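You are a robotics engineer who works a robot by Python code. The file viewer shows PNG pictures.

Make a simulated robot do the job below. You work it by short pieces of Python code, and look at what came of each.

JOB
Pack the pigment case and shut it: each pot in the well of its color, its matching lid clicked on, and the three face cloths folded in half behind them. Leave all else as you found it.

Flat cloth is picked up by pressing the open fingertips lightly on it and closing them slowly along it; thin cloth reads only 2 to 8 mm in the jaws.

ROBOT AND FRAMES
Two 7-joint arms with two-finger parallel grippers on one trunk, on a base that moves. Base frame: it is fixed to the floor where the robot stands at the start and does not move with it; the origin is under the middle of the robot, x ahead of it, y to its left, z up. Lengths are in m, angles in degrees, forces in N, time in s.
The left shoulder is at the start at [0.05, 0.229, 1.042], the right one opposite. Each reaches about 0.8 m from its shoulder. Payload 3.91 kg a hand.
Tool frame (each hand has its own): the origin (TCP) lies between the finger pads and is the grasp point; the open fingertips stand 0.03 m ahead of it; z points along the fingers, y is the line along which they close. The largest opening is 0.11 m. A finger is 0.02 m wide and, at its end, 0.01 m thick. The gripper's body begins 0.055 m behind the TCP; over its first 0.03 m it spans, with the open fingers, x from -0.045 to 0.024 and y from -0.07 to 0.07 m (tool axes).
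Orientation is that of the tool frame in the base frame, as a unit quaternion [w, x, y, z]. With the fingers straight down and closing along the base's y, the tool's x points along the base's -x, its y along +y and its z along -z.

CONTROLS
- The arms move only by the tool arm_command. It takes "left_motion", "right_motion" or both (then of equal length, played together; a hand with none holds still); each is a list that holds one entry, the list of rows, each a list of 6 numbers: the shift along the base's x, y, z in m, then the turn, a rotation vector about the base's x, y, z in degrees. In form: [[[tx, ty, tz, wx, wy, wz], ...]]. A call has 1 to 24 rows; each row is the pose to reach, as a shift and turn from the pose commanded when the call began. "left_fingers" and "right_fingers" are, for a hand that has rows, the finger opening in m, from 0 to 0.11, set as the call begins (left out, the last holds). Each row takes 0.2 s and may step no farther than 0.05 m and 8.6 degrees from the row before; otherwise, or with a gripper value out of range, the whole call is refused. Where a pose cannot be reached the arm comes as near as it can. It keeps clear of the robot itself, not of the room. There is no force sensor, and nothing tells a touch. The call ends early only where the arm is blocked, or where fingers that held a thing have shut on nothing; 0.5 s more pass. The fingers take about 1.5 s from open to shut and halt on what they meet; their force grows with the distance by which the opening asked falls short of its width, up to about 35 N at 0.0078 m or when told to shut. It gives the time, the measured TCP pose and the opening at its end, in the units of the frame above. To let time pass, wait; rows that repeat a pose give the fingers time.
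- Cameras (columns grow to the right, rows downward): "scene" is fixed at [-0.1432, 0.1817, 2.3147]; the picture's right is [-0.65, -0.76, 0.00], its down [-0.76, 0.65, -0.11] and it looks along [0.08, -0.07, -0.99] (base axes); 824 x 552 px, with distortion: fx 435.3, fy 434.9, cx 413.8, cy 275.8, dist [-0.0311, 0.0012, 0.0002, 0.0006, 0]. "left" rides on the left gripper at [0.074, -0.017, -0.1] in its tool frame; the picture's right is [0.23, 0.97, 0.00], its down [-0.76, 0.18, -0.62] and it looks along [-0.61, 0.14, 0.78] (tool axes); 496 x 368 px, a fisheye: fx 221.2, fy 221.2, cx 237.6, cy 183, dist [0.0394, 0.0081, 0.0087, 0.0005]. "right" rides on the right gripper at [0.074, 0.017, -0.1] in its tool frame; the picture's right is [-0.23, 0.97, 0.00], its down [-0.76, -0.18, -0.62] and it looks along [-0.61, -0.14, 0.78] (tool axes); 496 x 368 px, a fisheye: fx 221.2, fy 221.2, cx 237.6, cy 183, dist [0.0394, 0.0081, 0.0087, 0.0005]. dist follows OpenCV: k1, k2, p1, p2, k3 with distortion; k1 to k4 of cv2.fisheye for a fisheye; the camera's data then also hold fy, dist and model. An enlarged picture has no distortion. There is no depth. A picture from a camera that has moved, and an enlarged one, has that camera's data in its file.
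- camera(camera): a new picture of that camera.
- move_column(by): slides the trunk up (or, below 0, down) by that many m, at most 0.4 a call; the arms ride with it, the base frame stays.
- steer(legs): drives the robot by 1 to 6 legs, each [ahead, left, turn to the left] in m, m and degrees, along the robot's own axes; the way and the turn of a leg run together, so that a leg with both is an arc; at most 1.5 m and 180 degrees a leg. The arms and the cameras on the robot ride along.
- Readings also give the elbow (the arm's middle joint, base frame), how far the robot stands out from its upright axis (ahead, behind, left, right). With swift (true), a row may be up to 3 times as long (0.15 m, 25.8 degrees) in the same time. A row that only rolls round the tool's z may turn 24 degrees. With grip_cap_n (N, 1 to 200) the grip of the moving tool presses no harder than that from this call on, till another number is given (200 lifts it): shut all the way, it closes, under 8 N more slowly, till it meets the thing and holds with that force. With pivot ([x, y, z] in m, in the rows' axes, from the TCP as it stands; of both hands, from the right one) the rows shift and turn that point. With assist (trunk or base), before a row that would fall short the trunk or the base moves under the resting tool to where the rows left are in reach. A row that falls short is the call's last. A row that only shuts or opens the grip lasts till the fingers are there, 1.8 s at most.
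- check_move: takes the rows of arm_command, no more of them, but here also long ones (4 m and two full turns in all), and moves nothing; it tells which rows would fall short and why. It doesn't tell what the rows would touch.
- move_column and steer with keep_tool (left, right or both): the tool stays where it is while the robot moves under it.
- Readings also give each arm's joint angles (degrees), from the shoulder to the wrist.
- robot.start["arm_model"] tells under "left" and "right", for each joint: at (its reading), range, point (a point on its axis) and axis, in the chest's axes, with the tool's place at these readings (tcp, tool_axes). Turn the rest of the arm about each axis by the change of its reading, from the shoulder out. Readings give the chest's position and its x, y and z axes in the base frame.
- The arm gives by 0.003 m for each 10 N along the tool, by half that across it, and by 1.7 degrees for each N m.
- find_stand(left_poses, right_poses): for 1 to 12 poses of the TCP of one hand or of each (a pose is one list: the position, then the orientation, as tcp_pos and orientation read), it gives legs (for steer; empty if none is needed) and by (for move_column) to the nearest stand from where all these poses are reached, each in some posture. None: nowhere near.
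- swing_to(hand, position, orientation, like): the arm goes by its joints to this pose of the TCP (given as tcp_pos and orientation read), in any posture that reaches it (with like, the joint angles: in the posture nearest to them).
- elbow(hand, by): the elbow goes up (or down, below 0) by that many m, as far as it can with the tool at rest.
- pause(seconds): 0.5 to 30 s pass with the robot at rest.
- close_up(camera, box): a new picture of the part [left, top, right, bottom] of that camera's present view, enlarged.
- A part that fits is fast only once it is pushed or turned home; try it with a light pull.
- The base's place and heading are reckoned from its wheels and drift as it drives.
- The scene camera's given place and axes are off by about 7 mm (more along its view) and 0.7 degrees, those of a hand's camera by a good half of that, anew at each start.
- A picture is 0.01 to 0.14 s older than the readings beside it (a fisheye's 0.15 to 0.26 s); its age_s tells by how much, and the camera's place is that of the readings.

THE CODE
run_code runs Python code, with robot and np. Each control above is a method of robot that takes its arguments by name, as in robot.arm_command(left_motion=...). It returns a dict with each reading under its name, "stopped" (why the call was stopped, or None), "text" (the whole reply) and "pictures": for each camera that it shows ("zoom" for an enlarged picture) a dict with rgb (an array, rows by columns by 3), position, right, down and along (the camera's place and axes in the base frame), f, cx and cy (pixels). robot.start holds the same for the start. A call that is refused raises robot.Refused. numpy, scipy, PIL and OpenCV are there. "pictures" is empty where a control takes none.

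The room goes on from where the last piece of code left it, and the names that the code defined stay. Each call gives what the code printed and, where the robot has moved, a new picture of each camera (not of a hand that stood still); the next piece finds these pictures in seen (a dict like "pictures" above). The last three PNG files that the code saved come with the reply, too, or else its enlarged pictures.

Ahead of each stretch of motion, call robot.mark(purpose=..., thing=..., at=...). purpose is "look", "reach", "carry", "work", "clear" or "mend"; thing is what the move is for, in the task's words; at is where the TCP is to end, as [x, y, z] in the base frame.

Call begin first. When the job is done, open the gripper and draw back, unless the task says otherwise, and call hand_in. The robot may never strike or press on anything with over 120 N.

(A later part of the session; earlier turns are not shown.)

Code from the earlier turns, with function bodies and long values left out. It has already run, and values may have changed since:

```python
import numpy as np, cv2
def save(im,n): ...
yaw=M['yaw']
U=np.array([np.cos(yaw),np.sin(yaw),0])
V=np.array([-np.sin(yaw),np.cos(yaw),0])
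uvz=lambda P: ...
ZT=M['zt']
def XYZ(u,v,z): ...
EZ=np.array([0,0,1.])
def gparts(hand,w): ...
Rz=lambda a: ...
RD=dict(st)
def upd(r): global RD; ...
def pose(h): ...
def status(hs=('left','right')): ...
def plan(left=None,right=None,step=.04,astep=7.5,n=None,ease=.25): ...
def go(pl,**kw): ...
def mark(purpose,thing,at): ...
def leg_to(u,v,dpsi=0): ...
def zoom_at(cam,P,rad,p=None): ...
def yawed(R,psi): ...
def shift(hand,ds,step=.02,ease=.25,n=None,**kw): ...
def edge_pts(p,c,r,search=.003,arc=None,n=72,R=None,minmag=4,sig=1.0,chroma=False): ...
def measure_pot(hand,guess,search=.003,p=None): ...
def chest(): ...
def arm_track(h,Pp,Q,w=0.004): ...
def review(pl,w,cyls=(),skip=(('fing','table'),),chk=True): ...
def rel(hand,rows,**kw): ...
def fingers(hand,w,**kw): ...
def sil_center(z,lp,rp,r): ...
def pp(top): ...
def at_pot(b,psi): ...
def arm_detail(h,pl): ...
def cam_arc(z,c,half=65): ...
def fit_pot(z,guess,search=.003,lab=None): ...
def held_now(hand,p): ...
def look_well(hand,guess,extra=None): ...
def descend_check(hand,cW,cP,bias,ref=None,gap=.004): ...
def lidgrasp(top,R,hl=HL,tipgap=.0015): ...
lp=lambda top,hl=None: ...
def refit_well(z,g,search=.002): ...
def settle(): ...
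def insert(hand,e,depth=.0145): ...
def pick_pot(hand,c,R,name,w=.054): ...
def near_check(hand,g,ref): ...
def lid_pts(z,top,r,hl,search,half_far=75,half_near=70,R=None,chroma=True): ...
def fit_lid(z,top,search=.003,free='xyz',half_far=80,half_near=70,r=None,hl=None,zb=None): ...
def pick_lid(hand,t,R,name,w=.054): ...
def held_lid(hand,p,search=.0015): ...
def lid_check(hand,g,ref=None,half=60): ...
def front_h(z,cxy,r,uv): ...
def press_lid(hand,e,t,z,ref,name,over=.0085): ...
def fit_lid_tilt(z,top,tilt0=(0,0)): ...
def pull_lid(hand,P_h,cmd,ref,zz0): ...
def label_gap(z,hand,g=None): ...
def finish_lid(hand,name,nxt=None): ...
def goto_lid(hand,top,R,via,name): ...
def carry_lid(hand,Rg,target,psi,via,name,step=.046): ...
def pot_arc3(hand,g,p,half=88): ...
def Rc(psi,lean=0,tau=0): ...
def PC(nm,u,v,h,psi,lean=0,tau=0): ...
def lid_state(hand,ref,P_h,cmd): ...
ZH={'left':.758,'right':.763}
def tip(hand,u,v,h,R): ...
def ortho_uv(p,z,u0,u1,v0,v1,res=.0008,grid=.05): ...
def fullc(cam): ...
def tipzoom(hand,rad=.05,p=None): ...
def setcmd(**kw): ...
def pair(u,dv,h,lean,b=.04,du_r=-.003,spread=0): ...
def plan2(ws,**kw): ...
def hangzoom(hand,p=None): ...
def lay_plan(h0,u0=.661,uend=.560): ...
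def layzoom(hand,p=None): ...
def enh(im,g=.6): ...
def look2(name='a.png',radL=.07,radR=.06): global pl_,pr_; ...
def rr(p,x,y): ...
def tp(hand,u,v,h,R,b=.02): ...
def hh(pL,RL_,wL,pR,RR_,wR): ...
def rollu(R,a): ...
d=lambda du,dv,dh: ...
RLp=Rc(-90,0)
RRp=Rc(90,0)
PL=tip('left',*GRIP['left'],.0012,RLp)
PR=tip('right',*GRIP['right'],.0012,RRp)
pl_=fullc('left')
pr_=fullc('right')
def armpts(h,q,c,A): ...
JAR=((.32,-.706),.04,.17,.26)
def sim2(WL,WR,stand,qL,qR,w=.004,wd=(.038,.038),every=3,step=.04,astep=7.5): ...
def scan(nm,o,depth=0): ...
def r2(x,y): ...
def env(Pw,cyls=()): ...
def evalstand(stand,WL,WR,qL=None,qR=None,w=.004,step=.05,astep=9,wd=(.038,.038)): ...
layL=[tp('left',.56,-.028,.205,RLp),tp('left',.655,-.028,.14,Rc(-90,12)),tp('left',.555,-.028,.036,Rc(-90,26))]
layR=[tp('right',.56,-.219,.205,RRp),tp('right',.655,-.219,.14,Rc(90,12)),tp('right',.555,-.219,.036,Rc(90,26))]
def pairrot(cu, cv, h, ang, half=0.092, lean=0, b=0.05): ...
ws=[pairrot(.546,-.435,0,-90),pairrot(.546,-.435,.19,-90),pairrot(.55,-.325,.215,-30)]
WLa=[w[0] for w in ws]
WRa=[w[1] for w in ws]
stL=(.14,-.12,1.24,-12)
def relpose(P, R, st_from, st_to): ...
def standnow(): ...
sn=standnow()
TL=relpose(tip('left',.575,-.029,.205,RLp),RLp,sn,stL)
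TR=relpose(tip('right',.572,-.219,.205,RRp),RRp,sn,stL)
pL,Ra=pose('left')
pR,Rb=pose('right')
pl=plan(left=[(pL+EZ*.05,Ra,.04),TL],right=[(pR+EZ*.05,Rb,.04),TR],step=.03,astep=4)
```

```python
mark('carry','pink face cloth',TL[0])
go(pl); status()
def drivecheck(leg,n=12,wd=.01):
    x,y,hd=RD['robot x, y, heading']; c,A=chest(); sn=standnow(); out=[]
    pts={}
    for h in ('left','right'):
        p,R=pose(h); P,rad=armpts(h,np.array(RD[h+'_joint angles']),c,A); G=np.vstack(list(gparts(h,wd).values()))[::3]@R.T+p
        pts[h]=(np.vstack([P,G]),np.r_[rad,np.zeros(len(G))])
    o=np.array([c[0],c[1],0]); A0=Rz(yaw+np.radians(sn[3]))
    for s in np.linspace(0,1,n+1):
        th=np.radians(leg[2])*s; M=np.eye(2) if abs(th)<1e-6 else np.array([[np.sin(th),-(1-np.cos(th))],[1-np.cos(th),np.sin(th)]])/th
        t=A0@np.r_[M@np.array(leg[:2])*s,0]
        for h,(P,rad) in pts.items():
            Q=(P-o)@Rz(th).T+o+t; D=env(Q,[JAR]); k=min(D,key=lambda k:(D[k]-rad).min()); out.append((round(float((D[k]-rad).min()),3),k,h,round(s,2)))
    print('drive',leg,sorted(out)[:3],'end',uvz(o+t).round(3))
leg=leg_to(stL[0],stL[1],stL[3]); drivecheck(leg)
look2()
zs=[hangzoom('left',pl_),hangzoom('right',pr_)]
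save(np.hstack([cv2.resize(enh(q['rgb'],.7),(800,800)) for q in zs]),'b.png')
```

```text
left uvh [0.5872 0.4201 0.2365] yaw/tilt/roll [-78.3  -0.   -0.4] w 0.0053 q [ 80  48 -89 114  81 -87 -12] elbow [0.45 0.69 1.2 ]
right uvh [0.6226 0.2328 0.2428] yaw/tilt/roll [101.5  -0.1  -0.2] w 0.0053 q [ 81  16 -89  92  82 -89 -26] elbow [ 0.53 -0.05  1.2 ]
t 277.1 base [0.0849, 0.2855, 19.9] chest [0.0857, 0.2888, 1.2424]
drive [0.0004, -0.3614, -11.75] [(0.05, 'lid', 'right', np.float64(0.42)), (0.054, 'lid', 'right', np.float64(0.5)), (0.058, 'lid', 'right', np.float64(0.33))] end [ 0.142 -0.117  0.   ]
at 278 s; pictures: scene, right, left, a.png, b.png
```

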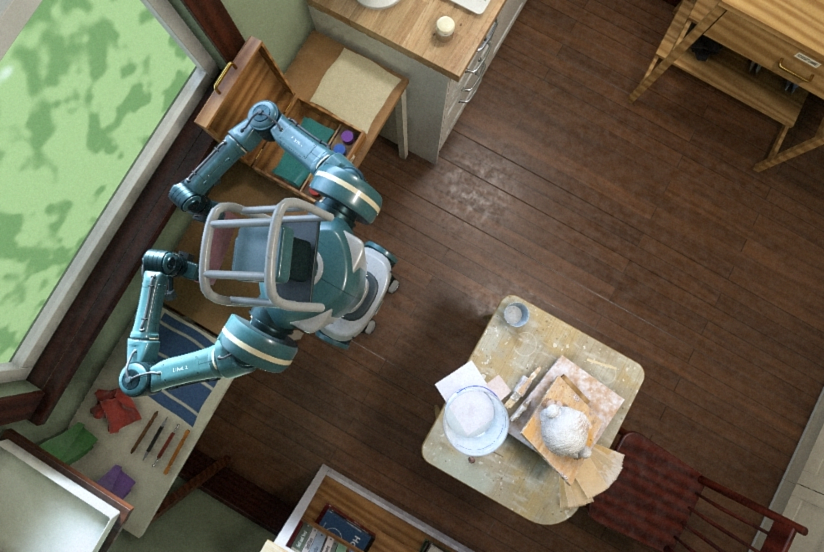

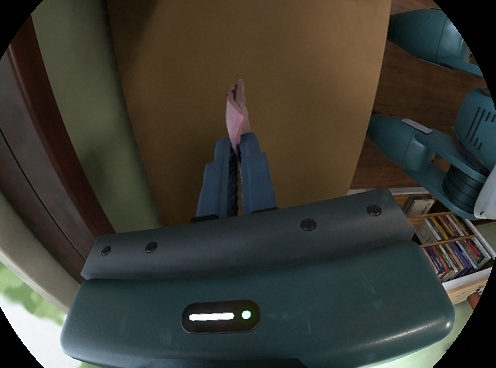

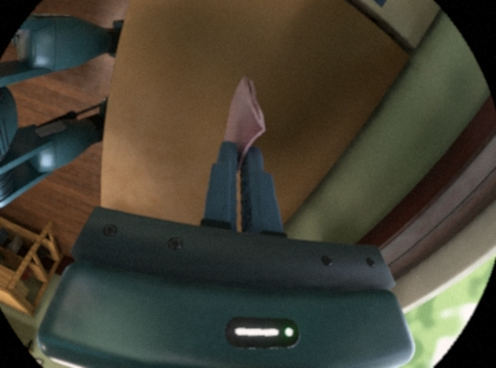

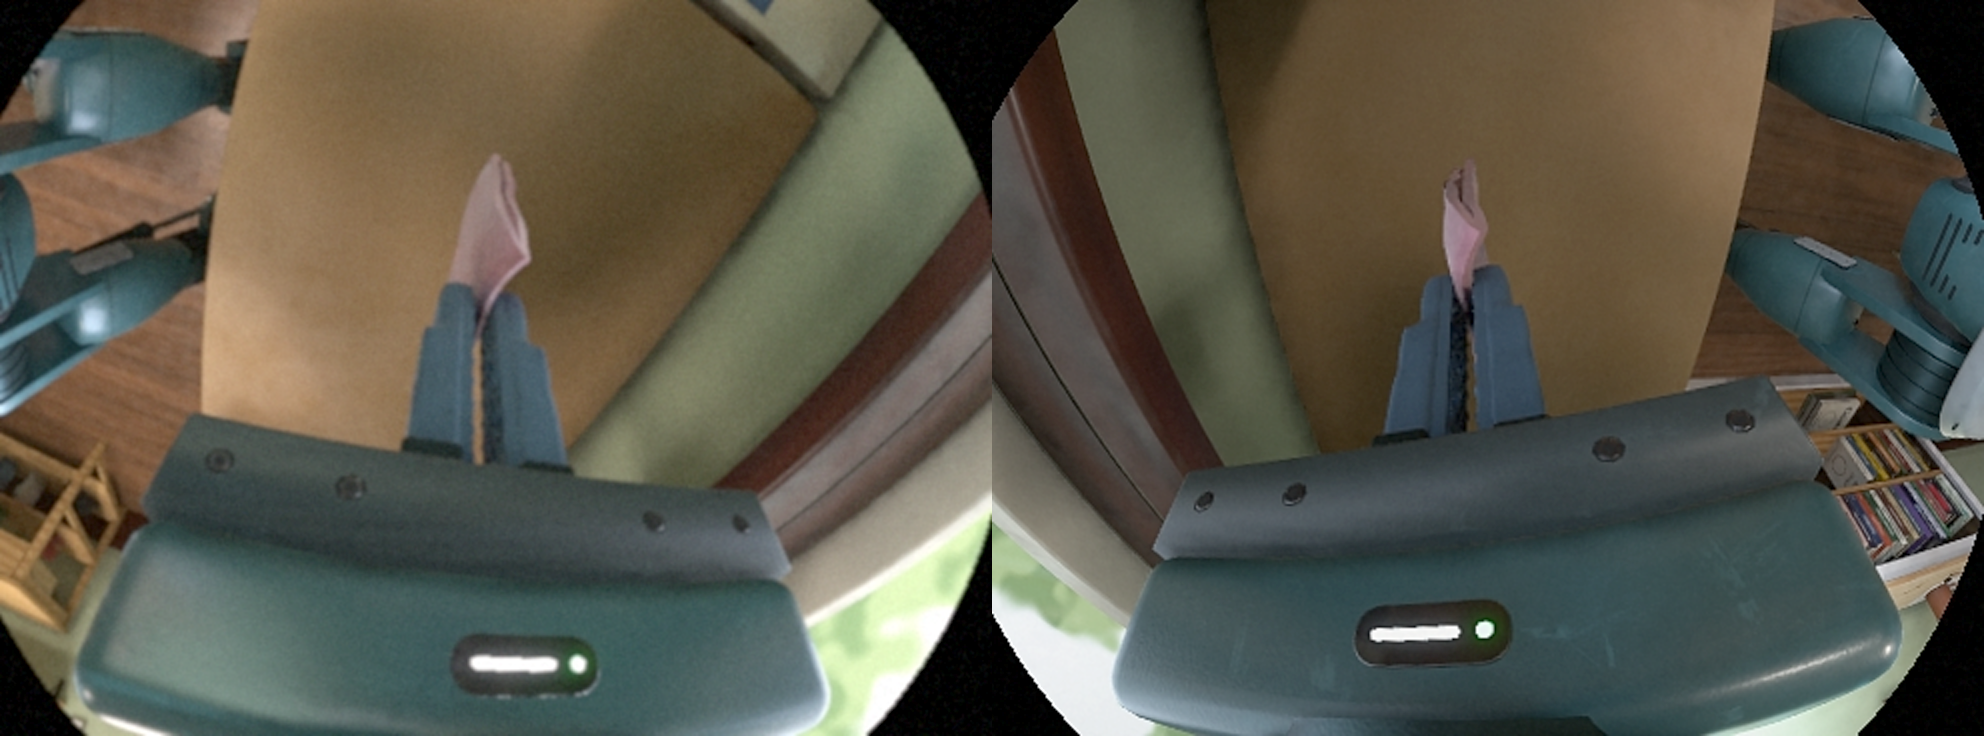

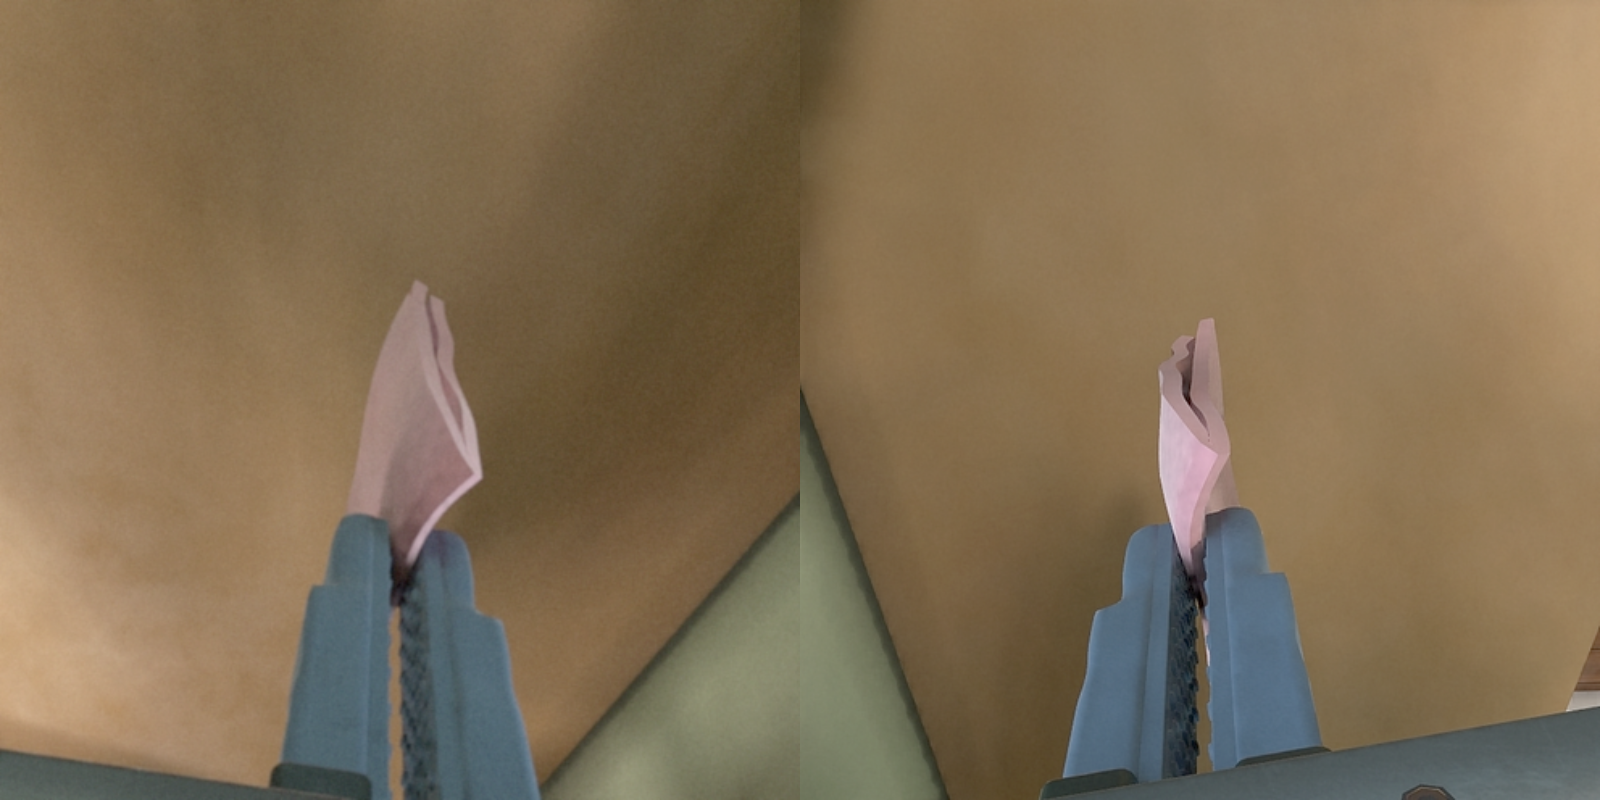

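```python
mark('carry','pink face cloth',tip('left',.575,-.029,.205,RLp))
r=upd(robot.steer(legs=[leg])); settle(); status(); print(standnow()); look2()
im1,us,vs=ortho_uv(pl_,ZH['left']+.066,.39,.72,-.14,.06,res=.0004,grid=.02)
im2,us,vs=ortho_uv(pr_,ZH['right']+.066,.39,.72,-.32,-.12,res=.0004,grid=.02)
save(enh(np.hstack([im1,im2]),.8),'c.png')
```

```text
left uvh [ 0.5785 -0.0319  0.2366] yaw/tilt/roll [-89.4   0.   -0.4] w 0.0053 q [ 80  48 -89 114  81 -87 -12] elbow [0.5  0.26 1.2 ]
right uvh [ 0.5777 -0.2221  0.2424] yaw/tilt/roll [90.6 -0.1 -0.2] w 0.0053 q [ 81  16 -89  92  82 -89 -26] elbow [ 0.43 -0.48  1.2 ]
t 282.7 base [0.175, -0.0726, 8.6] chest [0.1802, -0.0706, 1.2422]
(np.float64(0.14484610407902557), np.float64(-0.1283588958083081), np.float64(1.2422), np.float64(-11.287734244055994))
at 283 s; pictures: scene, right, left, a.png, c.png
```

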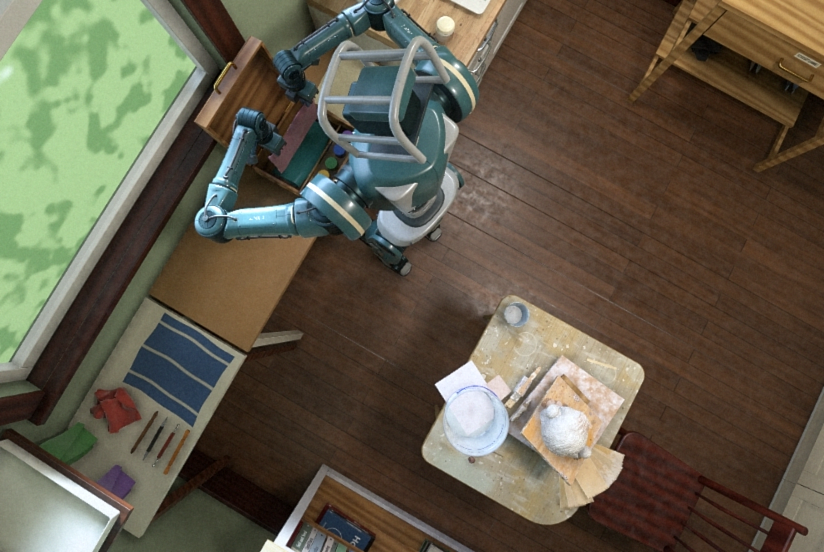

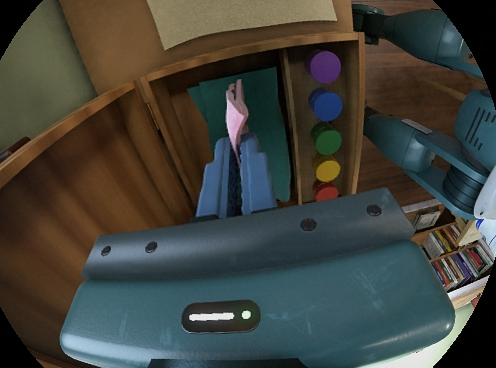

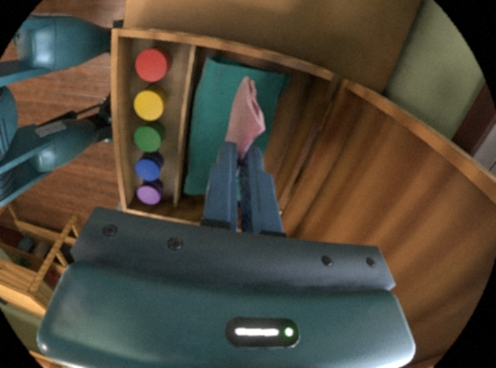

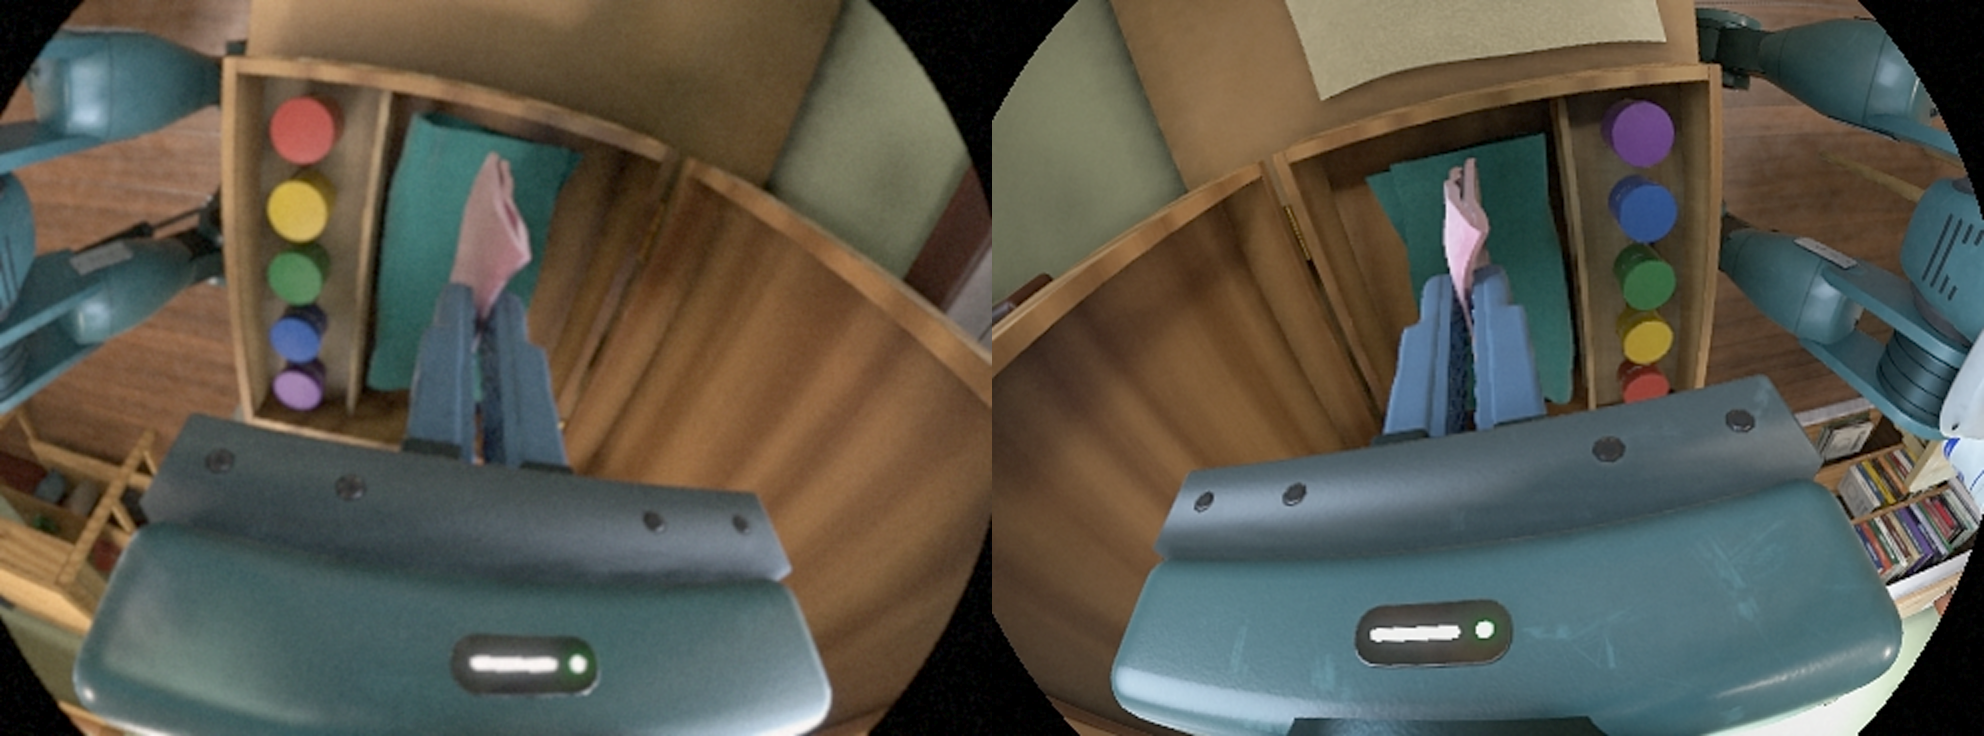

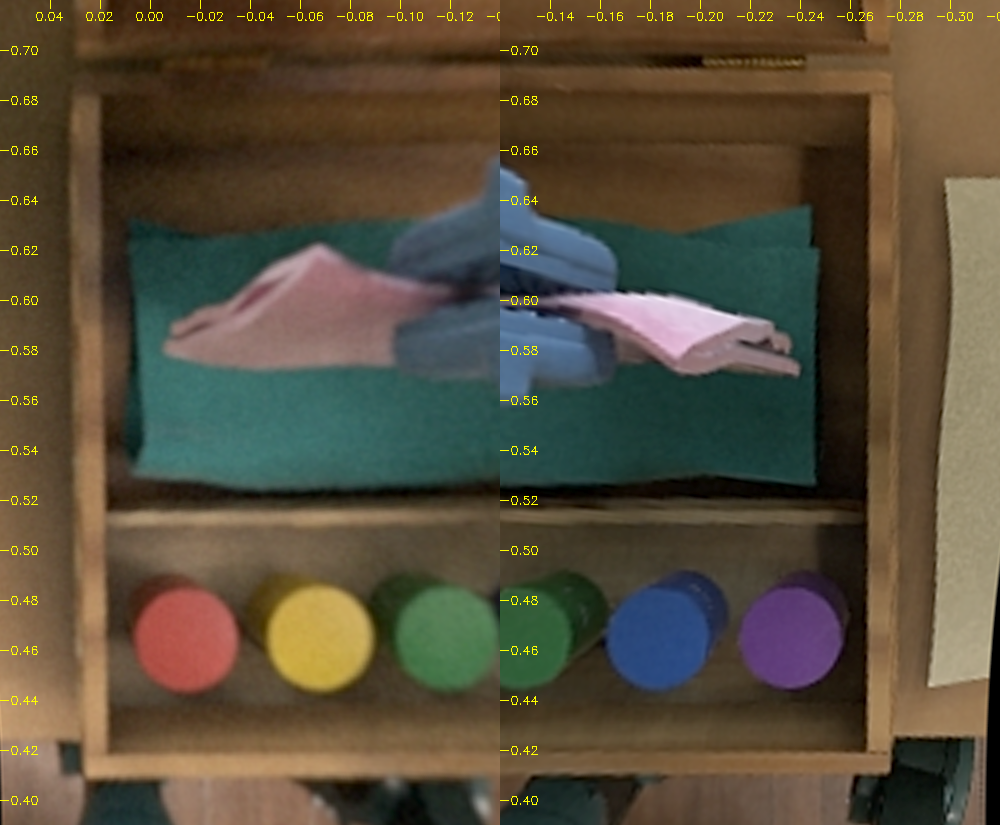

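```python
def pr2(u,h,lean,b=.02,vl=-.029,vr=-.219,dr=-.001): return tp('left',u,vl,h,Rc(-90,lean),b),tp('right',u+dr,vr,h,Rc(90,lean),b)
def lay2(h0,u0,hend,**kw):
    return [pr2(u0-.008,h0+.110,13,.008,**kw),pr2(u0-.036,h0+.098,16,**kw),pr2(u0-.060,h0+.079,19,**kw),pr2(u0-.084,max(h0+.052,hend+.022),22,**kw),pr2(u0-.103,hend,23,**kw)]
u0=.656; h0=.012
plA=plan2([pr2(.635,.185,7,.03),pr2(u0,h0+.126,12)],step=.02,astep=4); review(plA,.006,chk=False)
mark('carry','pink face cloth',plA['left'][1][-1])
go(plA); look2()
zs=[hangzoom('left',pl_),hangzoom('right',pr_)]
save(np.hstack([cv2.resize(enh(q['rgb'],.7),(800,800)) for q in zs]),'b.png')
plB=plan2(lay2(h0,u0,.036),step=.015,astep=4); review(plB,.028); status()
```

```text
left 7 rows; hand [((0.0207, 'body', 'lid'), 6), ((0.0227, 'body', 'lid'), 5)] | arm (0.065, 'lid', 39, np.float64(0.0), [0.5, 0.24, 1.18]) min joint margin 29 max err 0.0 q end [ 74  45 -93 103  63 -75 -16]
right 7 rows; hand [((0.0223, 'body', 'lid'), 6), ((0.0242, 'body', 'lid'), 5)] | arm (0.066, 'lid', 34, np.float64(0.0), [0.44, -0.46, 1.17]) min joint margin 27 max err 0.0 q end [ 77  11 -95  78  68 -74 -30]
left 14 rows; hand [((0.0123, 'fing', 'div'), 13), ((0.0143, 'fing', 'div'), 12)] | arm (0.065, 'lid', 39, np.float64(0.0), [0.5, 0.24, 1.17]) min joint margin 27 max err 0.0 q end [ 51  45 -97 117  25 -75   7]
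right 14 rows; hand [((0.014, 'fing', 'div'), 13), ((0.0157, 'fing', 'div'), 12)] | arm (0.067, 'lid', 34, np.float64(0.0), [0.43, -0.46, 1.16]) min joint margin 34 max err 0.0 q end [  59   20 -100  100   33  -72   -7]
every row is in reach
left uvh [ 0.6499 -0.0283  0.1687] yaw/tilt/roll [-90.   -0.2  11.7] w 0.0053 q [ 73  45 -92 103  64 -76 -16] elbow [0.5  0.24 1.17]
right uvh [ 0.6485 -0.2189  0.174 ] yaw/tilt/roll [ 89.9  -0.1 -11.9] w 0.0053 q [ 76  11 -93  78  67 -76 -30] elbow [ 0.43 -0.46  1.16]
t 285.2 base [0.175, -0.0726, 8.6] chest [0.1802, -0.0705, 1.2422]
at 285 s; pictures: scene, right, left, a.png, b.png
```

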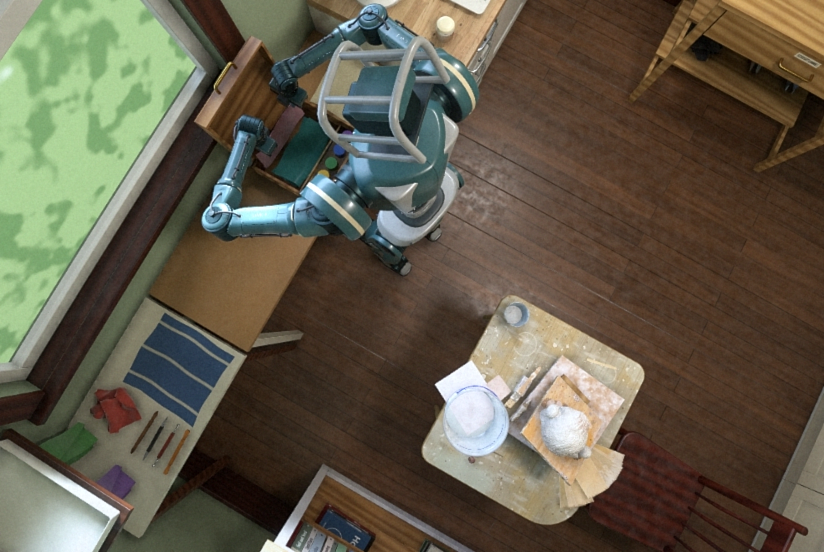

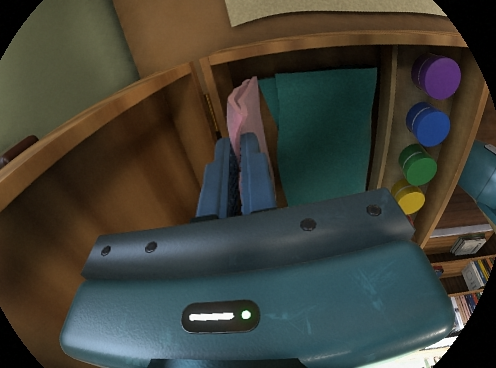

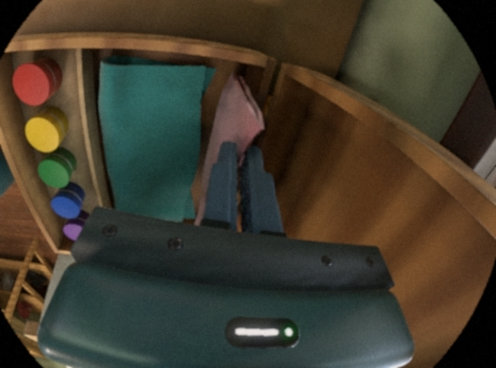

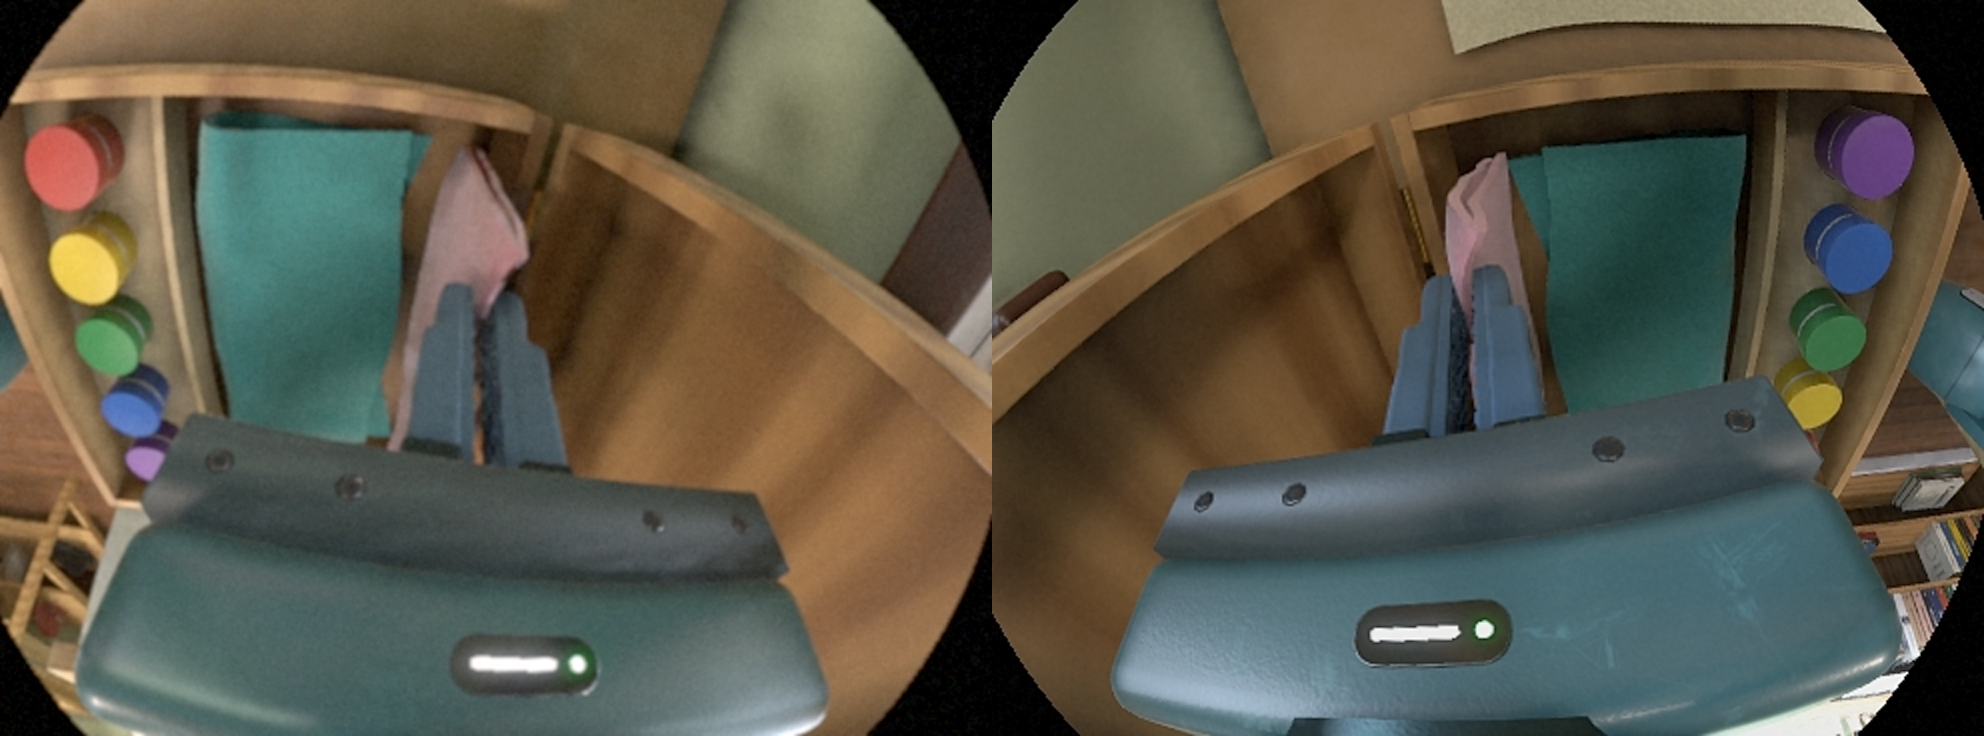

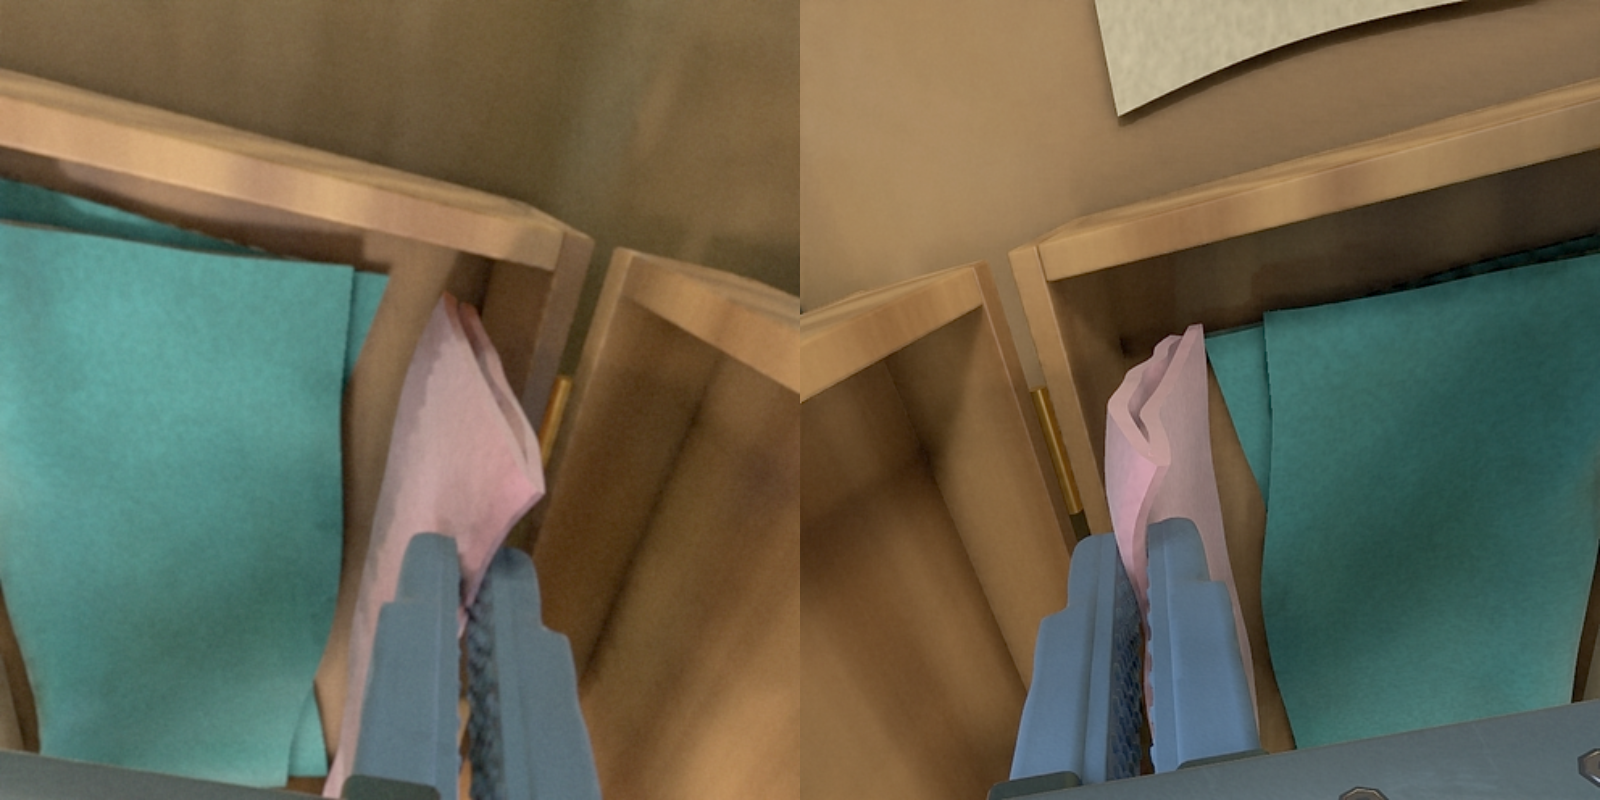

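```python
mark('work','pink face cloth',plB['left'][1][-1])
go(plB); status(); look2()
zs=[layzoom('left',pl_),layzoom('right',pr_)]
save(np.hstack([cv2.resize(enh(q['rgb'],.7),(900,900)) for q in zs]),'b.png')
save(enh(zoom_at('scene',XYZ(.6,-.125,ZT+.03),.13)['rgb'],.8),'c.png')
```

```text
left uvh [ 0.5417 -0.0293  0.0655] yaw/tilt/roll [-89.9   0.3  23.4] w 0.0053 q [  57   45 -104  117   25  -73   11] elbow [0.47 0.25 1.11]
right uvh [ 0.5411 -0.2195  0.0697] yaw/tilt/roll [ 89.8  -0.  -23.3] w 0.0053 q [  63   18 -106  100   35  -69   -3] elbow [ 0.39 -0.49  1.1 ]
t 288.6 base [0.175, -0.0726, 8.6] chest [0.1802, -0.0705, 1.2418]
at 289 s; pictures: scene, right, left, a.png, b.png, c.png
```

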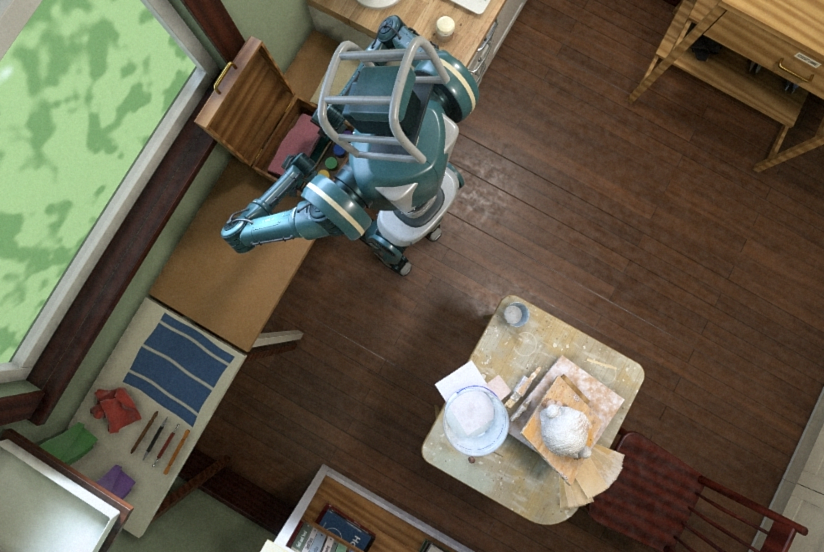

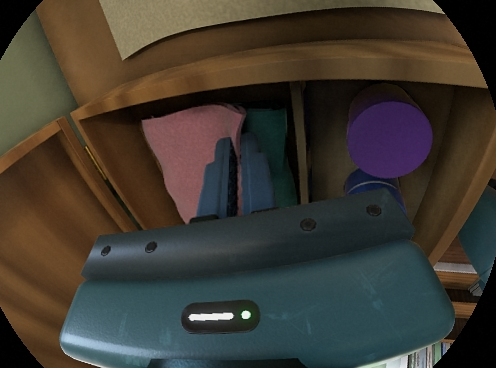

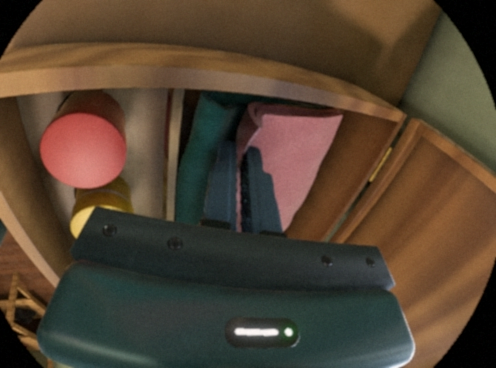

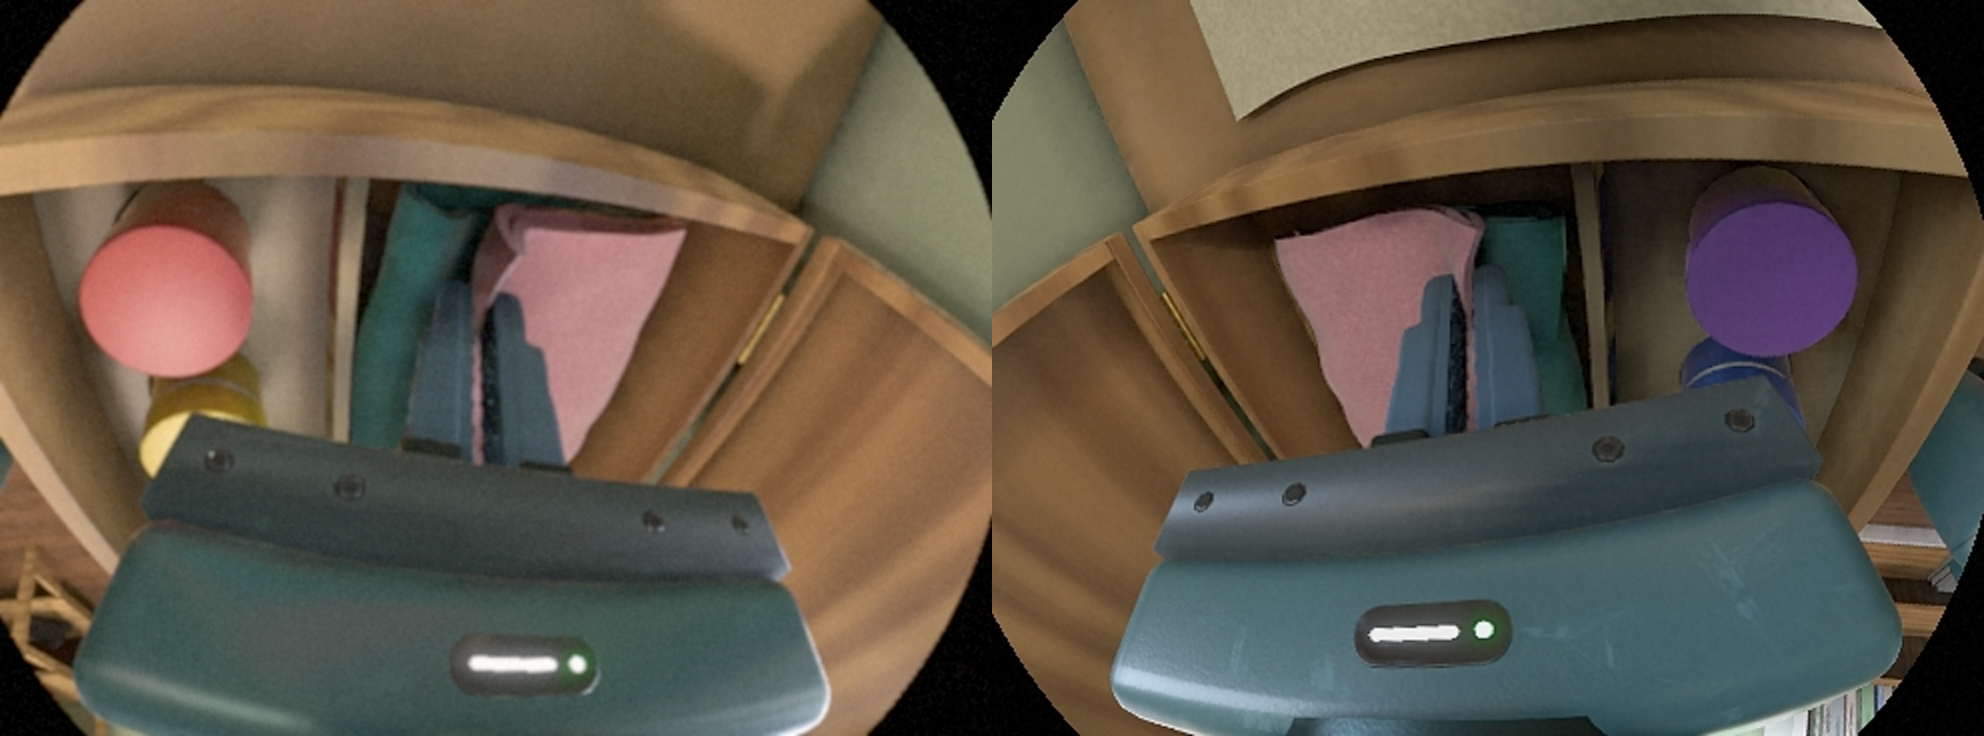

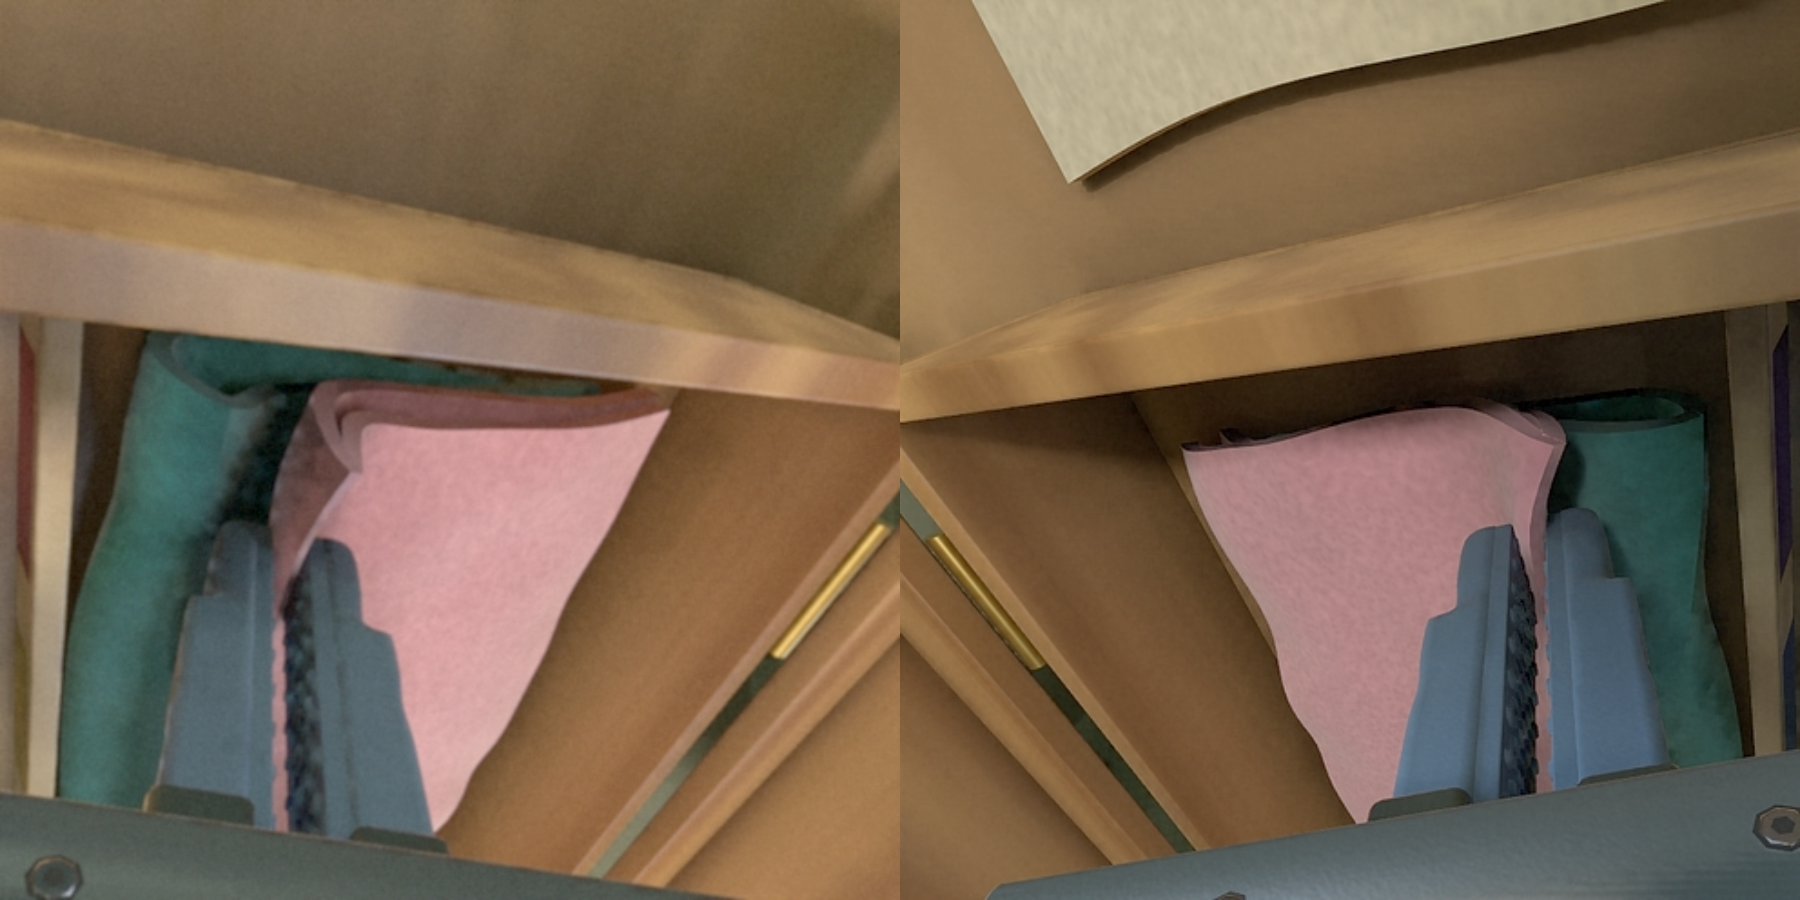

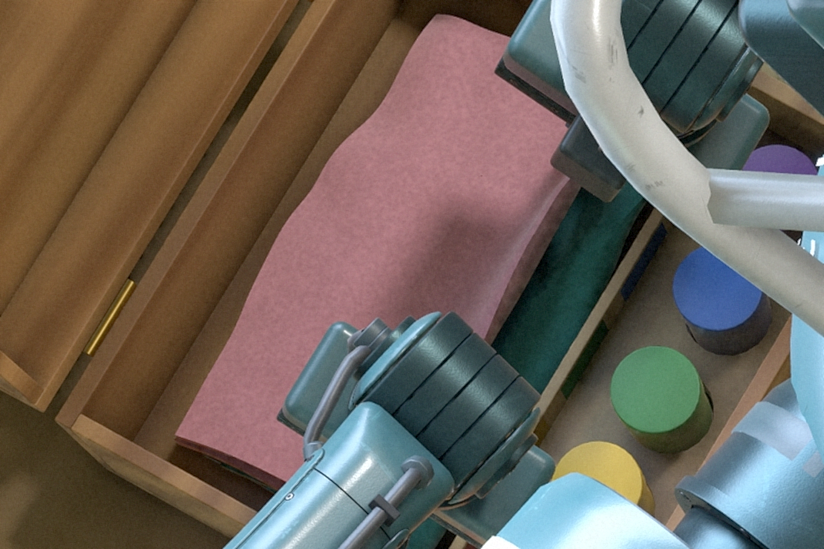

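```python
def both(rows,**kw):
    rw=[[list(map(float,np.r_[r_,0,0,0])) for r_ in rows]]
    return upd(robot.arm_command(left_motion=rw,right_motion=rw,**kw))
mark('clear','pink face cloth',pose('left')[0]+d(-.014,0,.03))
r=both([d(-.004,0,-.002),d(-.007,0,-.002),d(-.008,0,-.001),d(-.008,0,.002),d(-.011,0,.010),d(-.014,0,.021),d(-.014,0,.03)],left_fingers=.028,right_fingers=.028)
settle(); status(); look2()
zs=[layzoom('left',pl_),layzoom('right',pr_)]
save(np.hstack([cv2.resize(enh(q['rgb'],.7),(900,900)) for q in zs]),'b.png')
save(enh(zoom_at('scene',XYZ(.6,-.125,ZT+.03),.13)['rgb'],.8),'c.png')
```

```text
left uvh [ 0.5271 -0.0291  0.0953] yaw/tilt/roll [-89.9   0.3  23.4] w 0.0282 q [  59   47 -104  123   27  -78   13] elbow [0.47 0.26 1.12]
right uvh [ 0.5268 -0.218   0.0999] yaw/tilt/roll [ 89.8  -0.  -23.3] w 0.0282 q [  65   20 -105  107   36  -74   -2] elbow [ 0.39 -0.5   1.11]
t 291.5 base [0.175, -0.0726, 8.6] chest [0.1802, -0.0705, 1.2422]
at 292 s; pictures: scene, right, left, a.png, b.png, c.png
```

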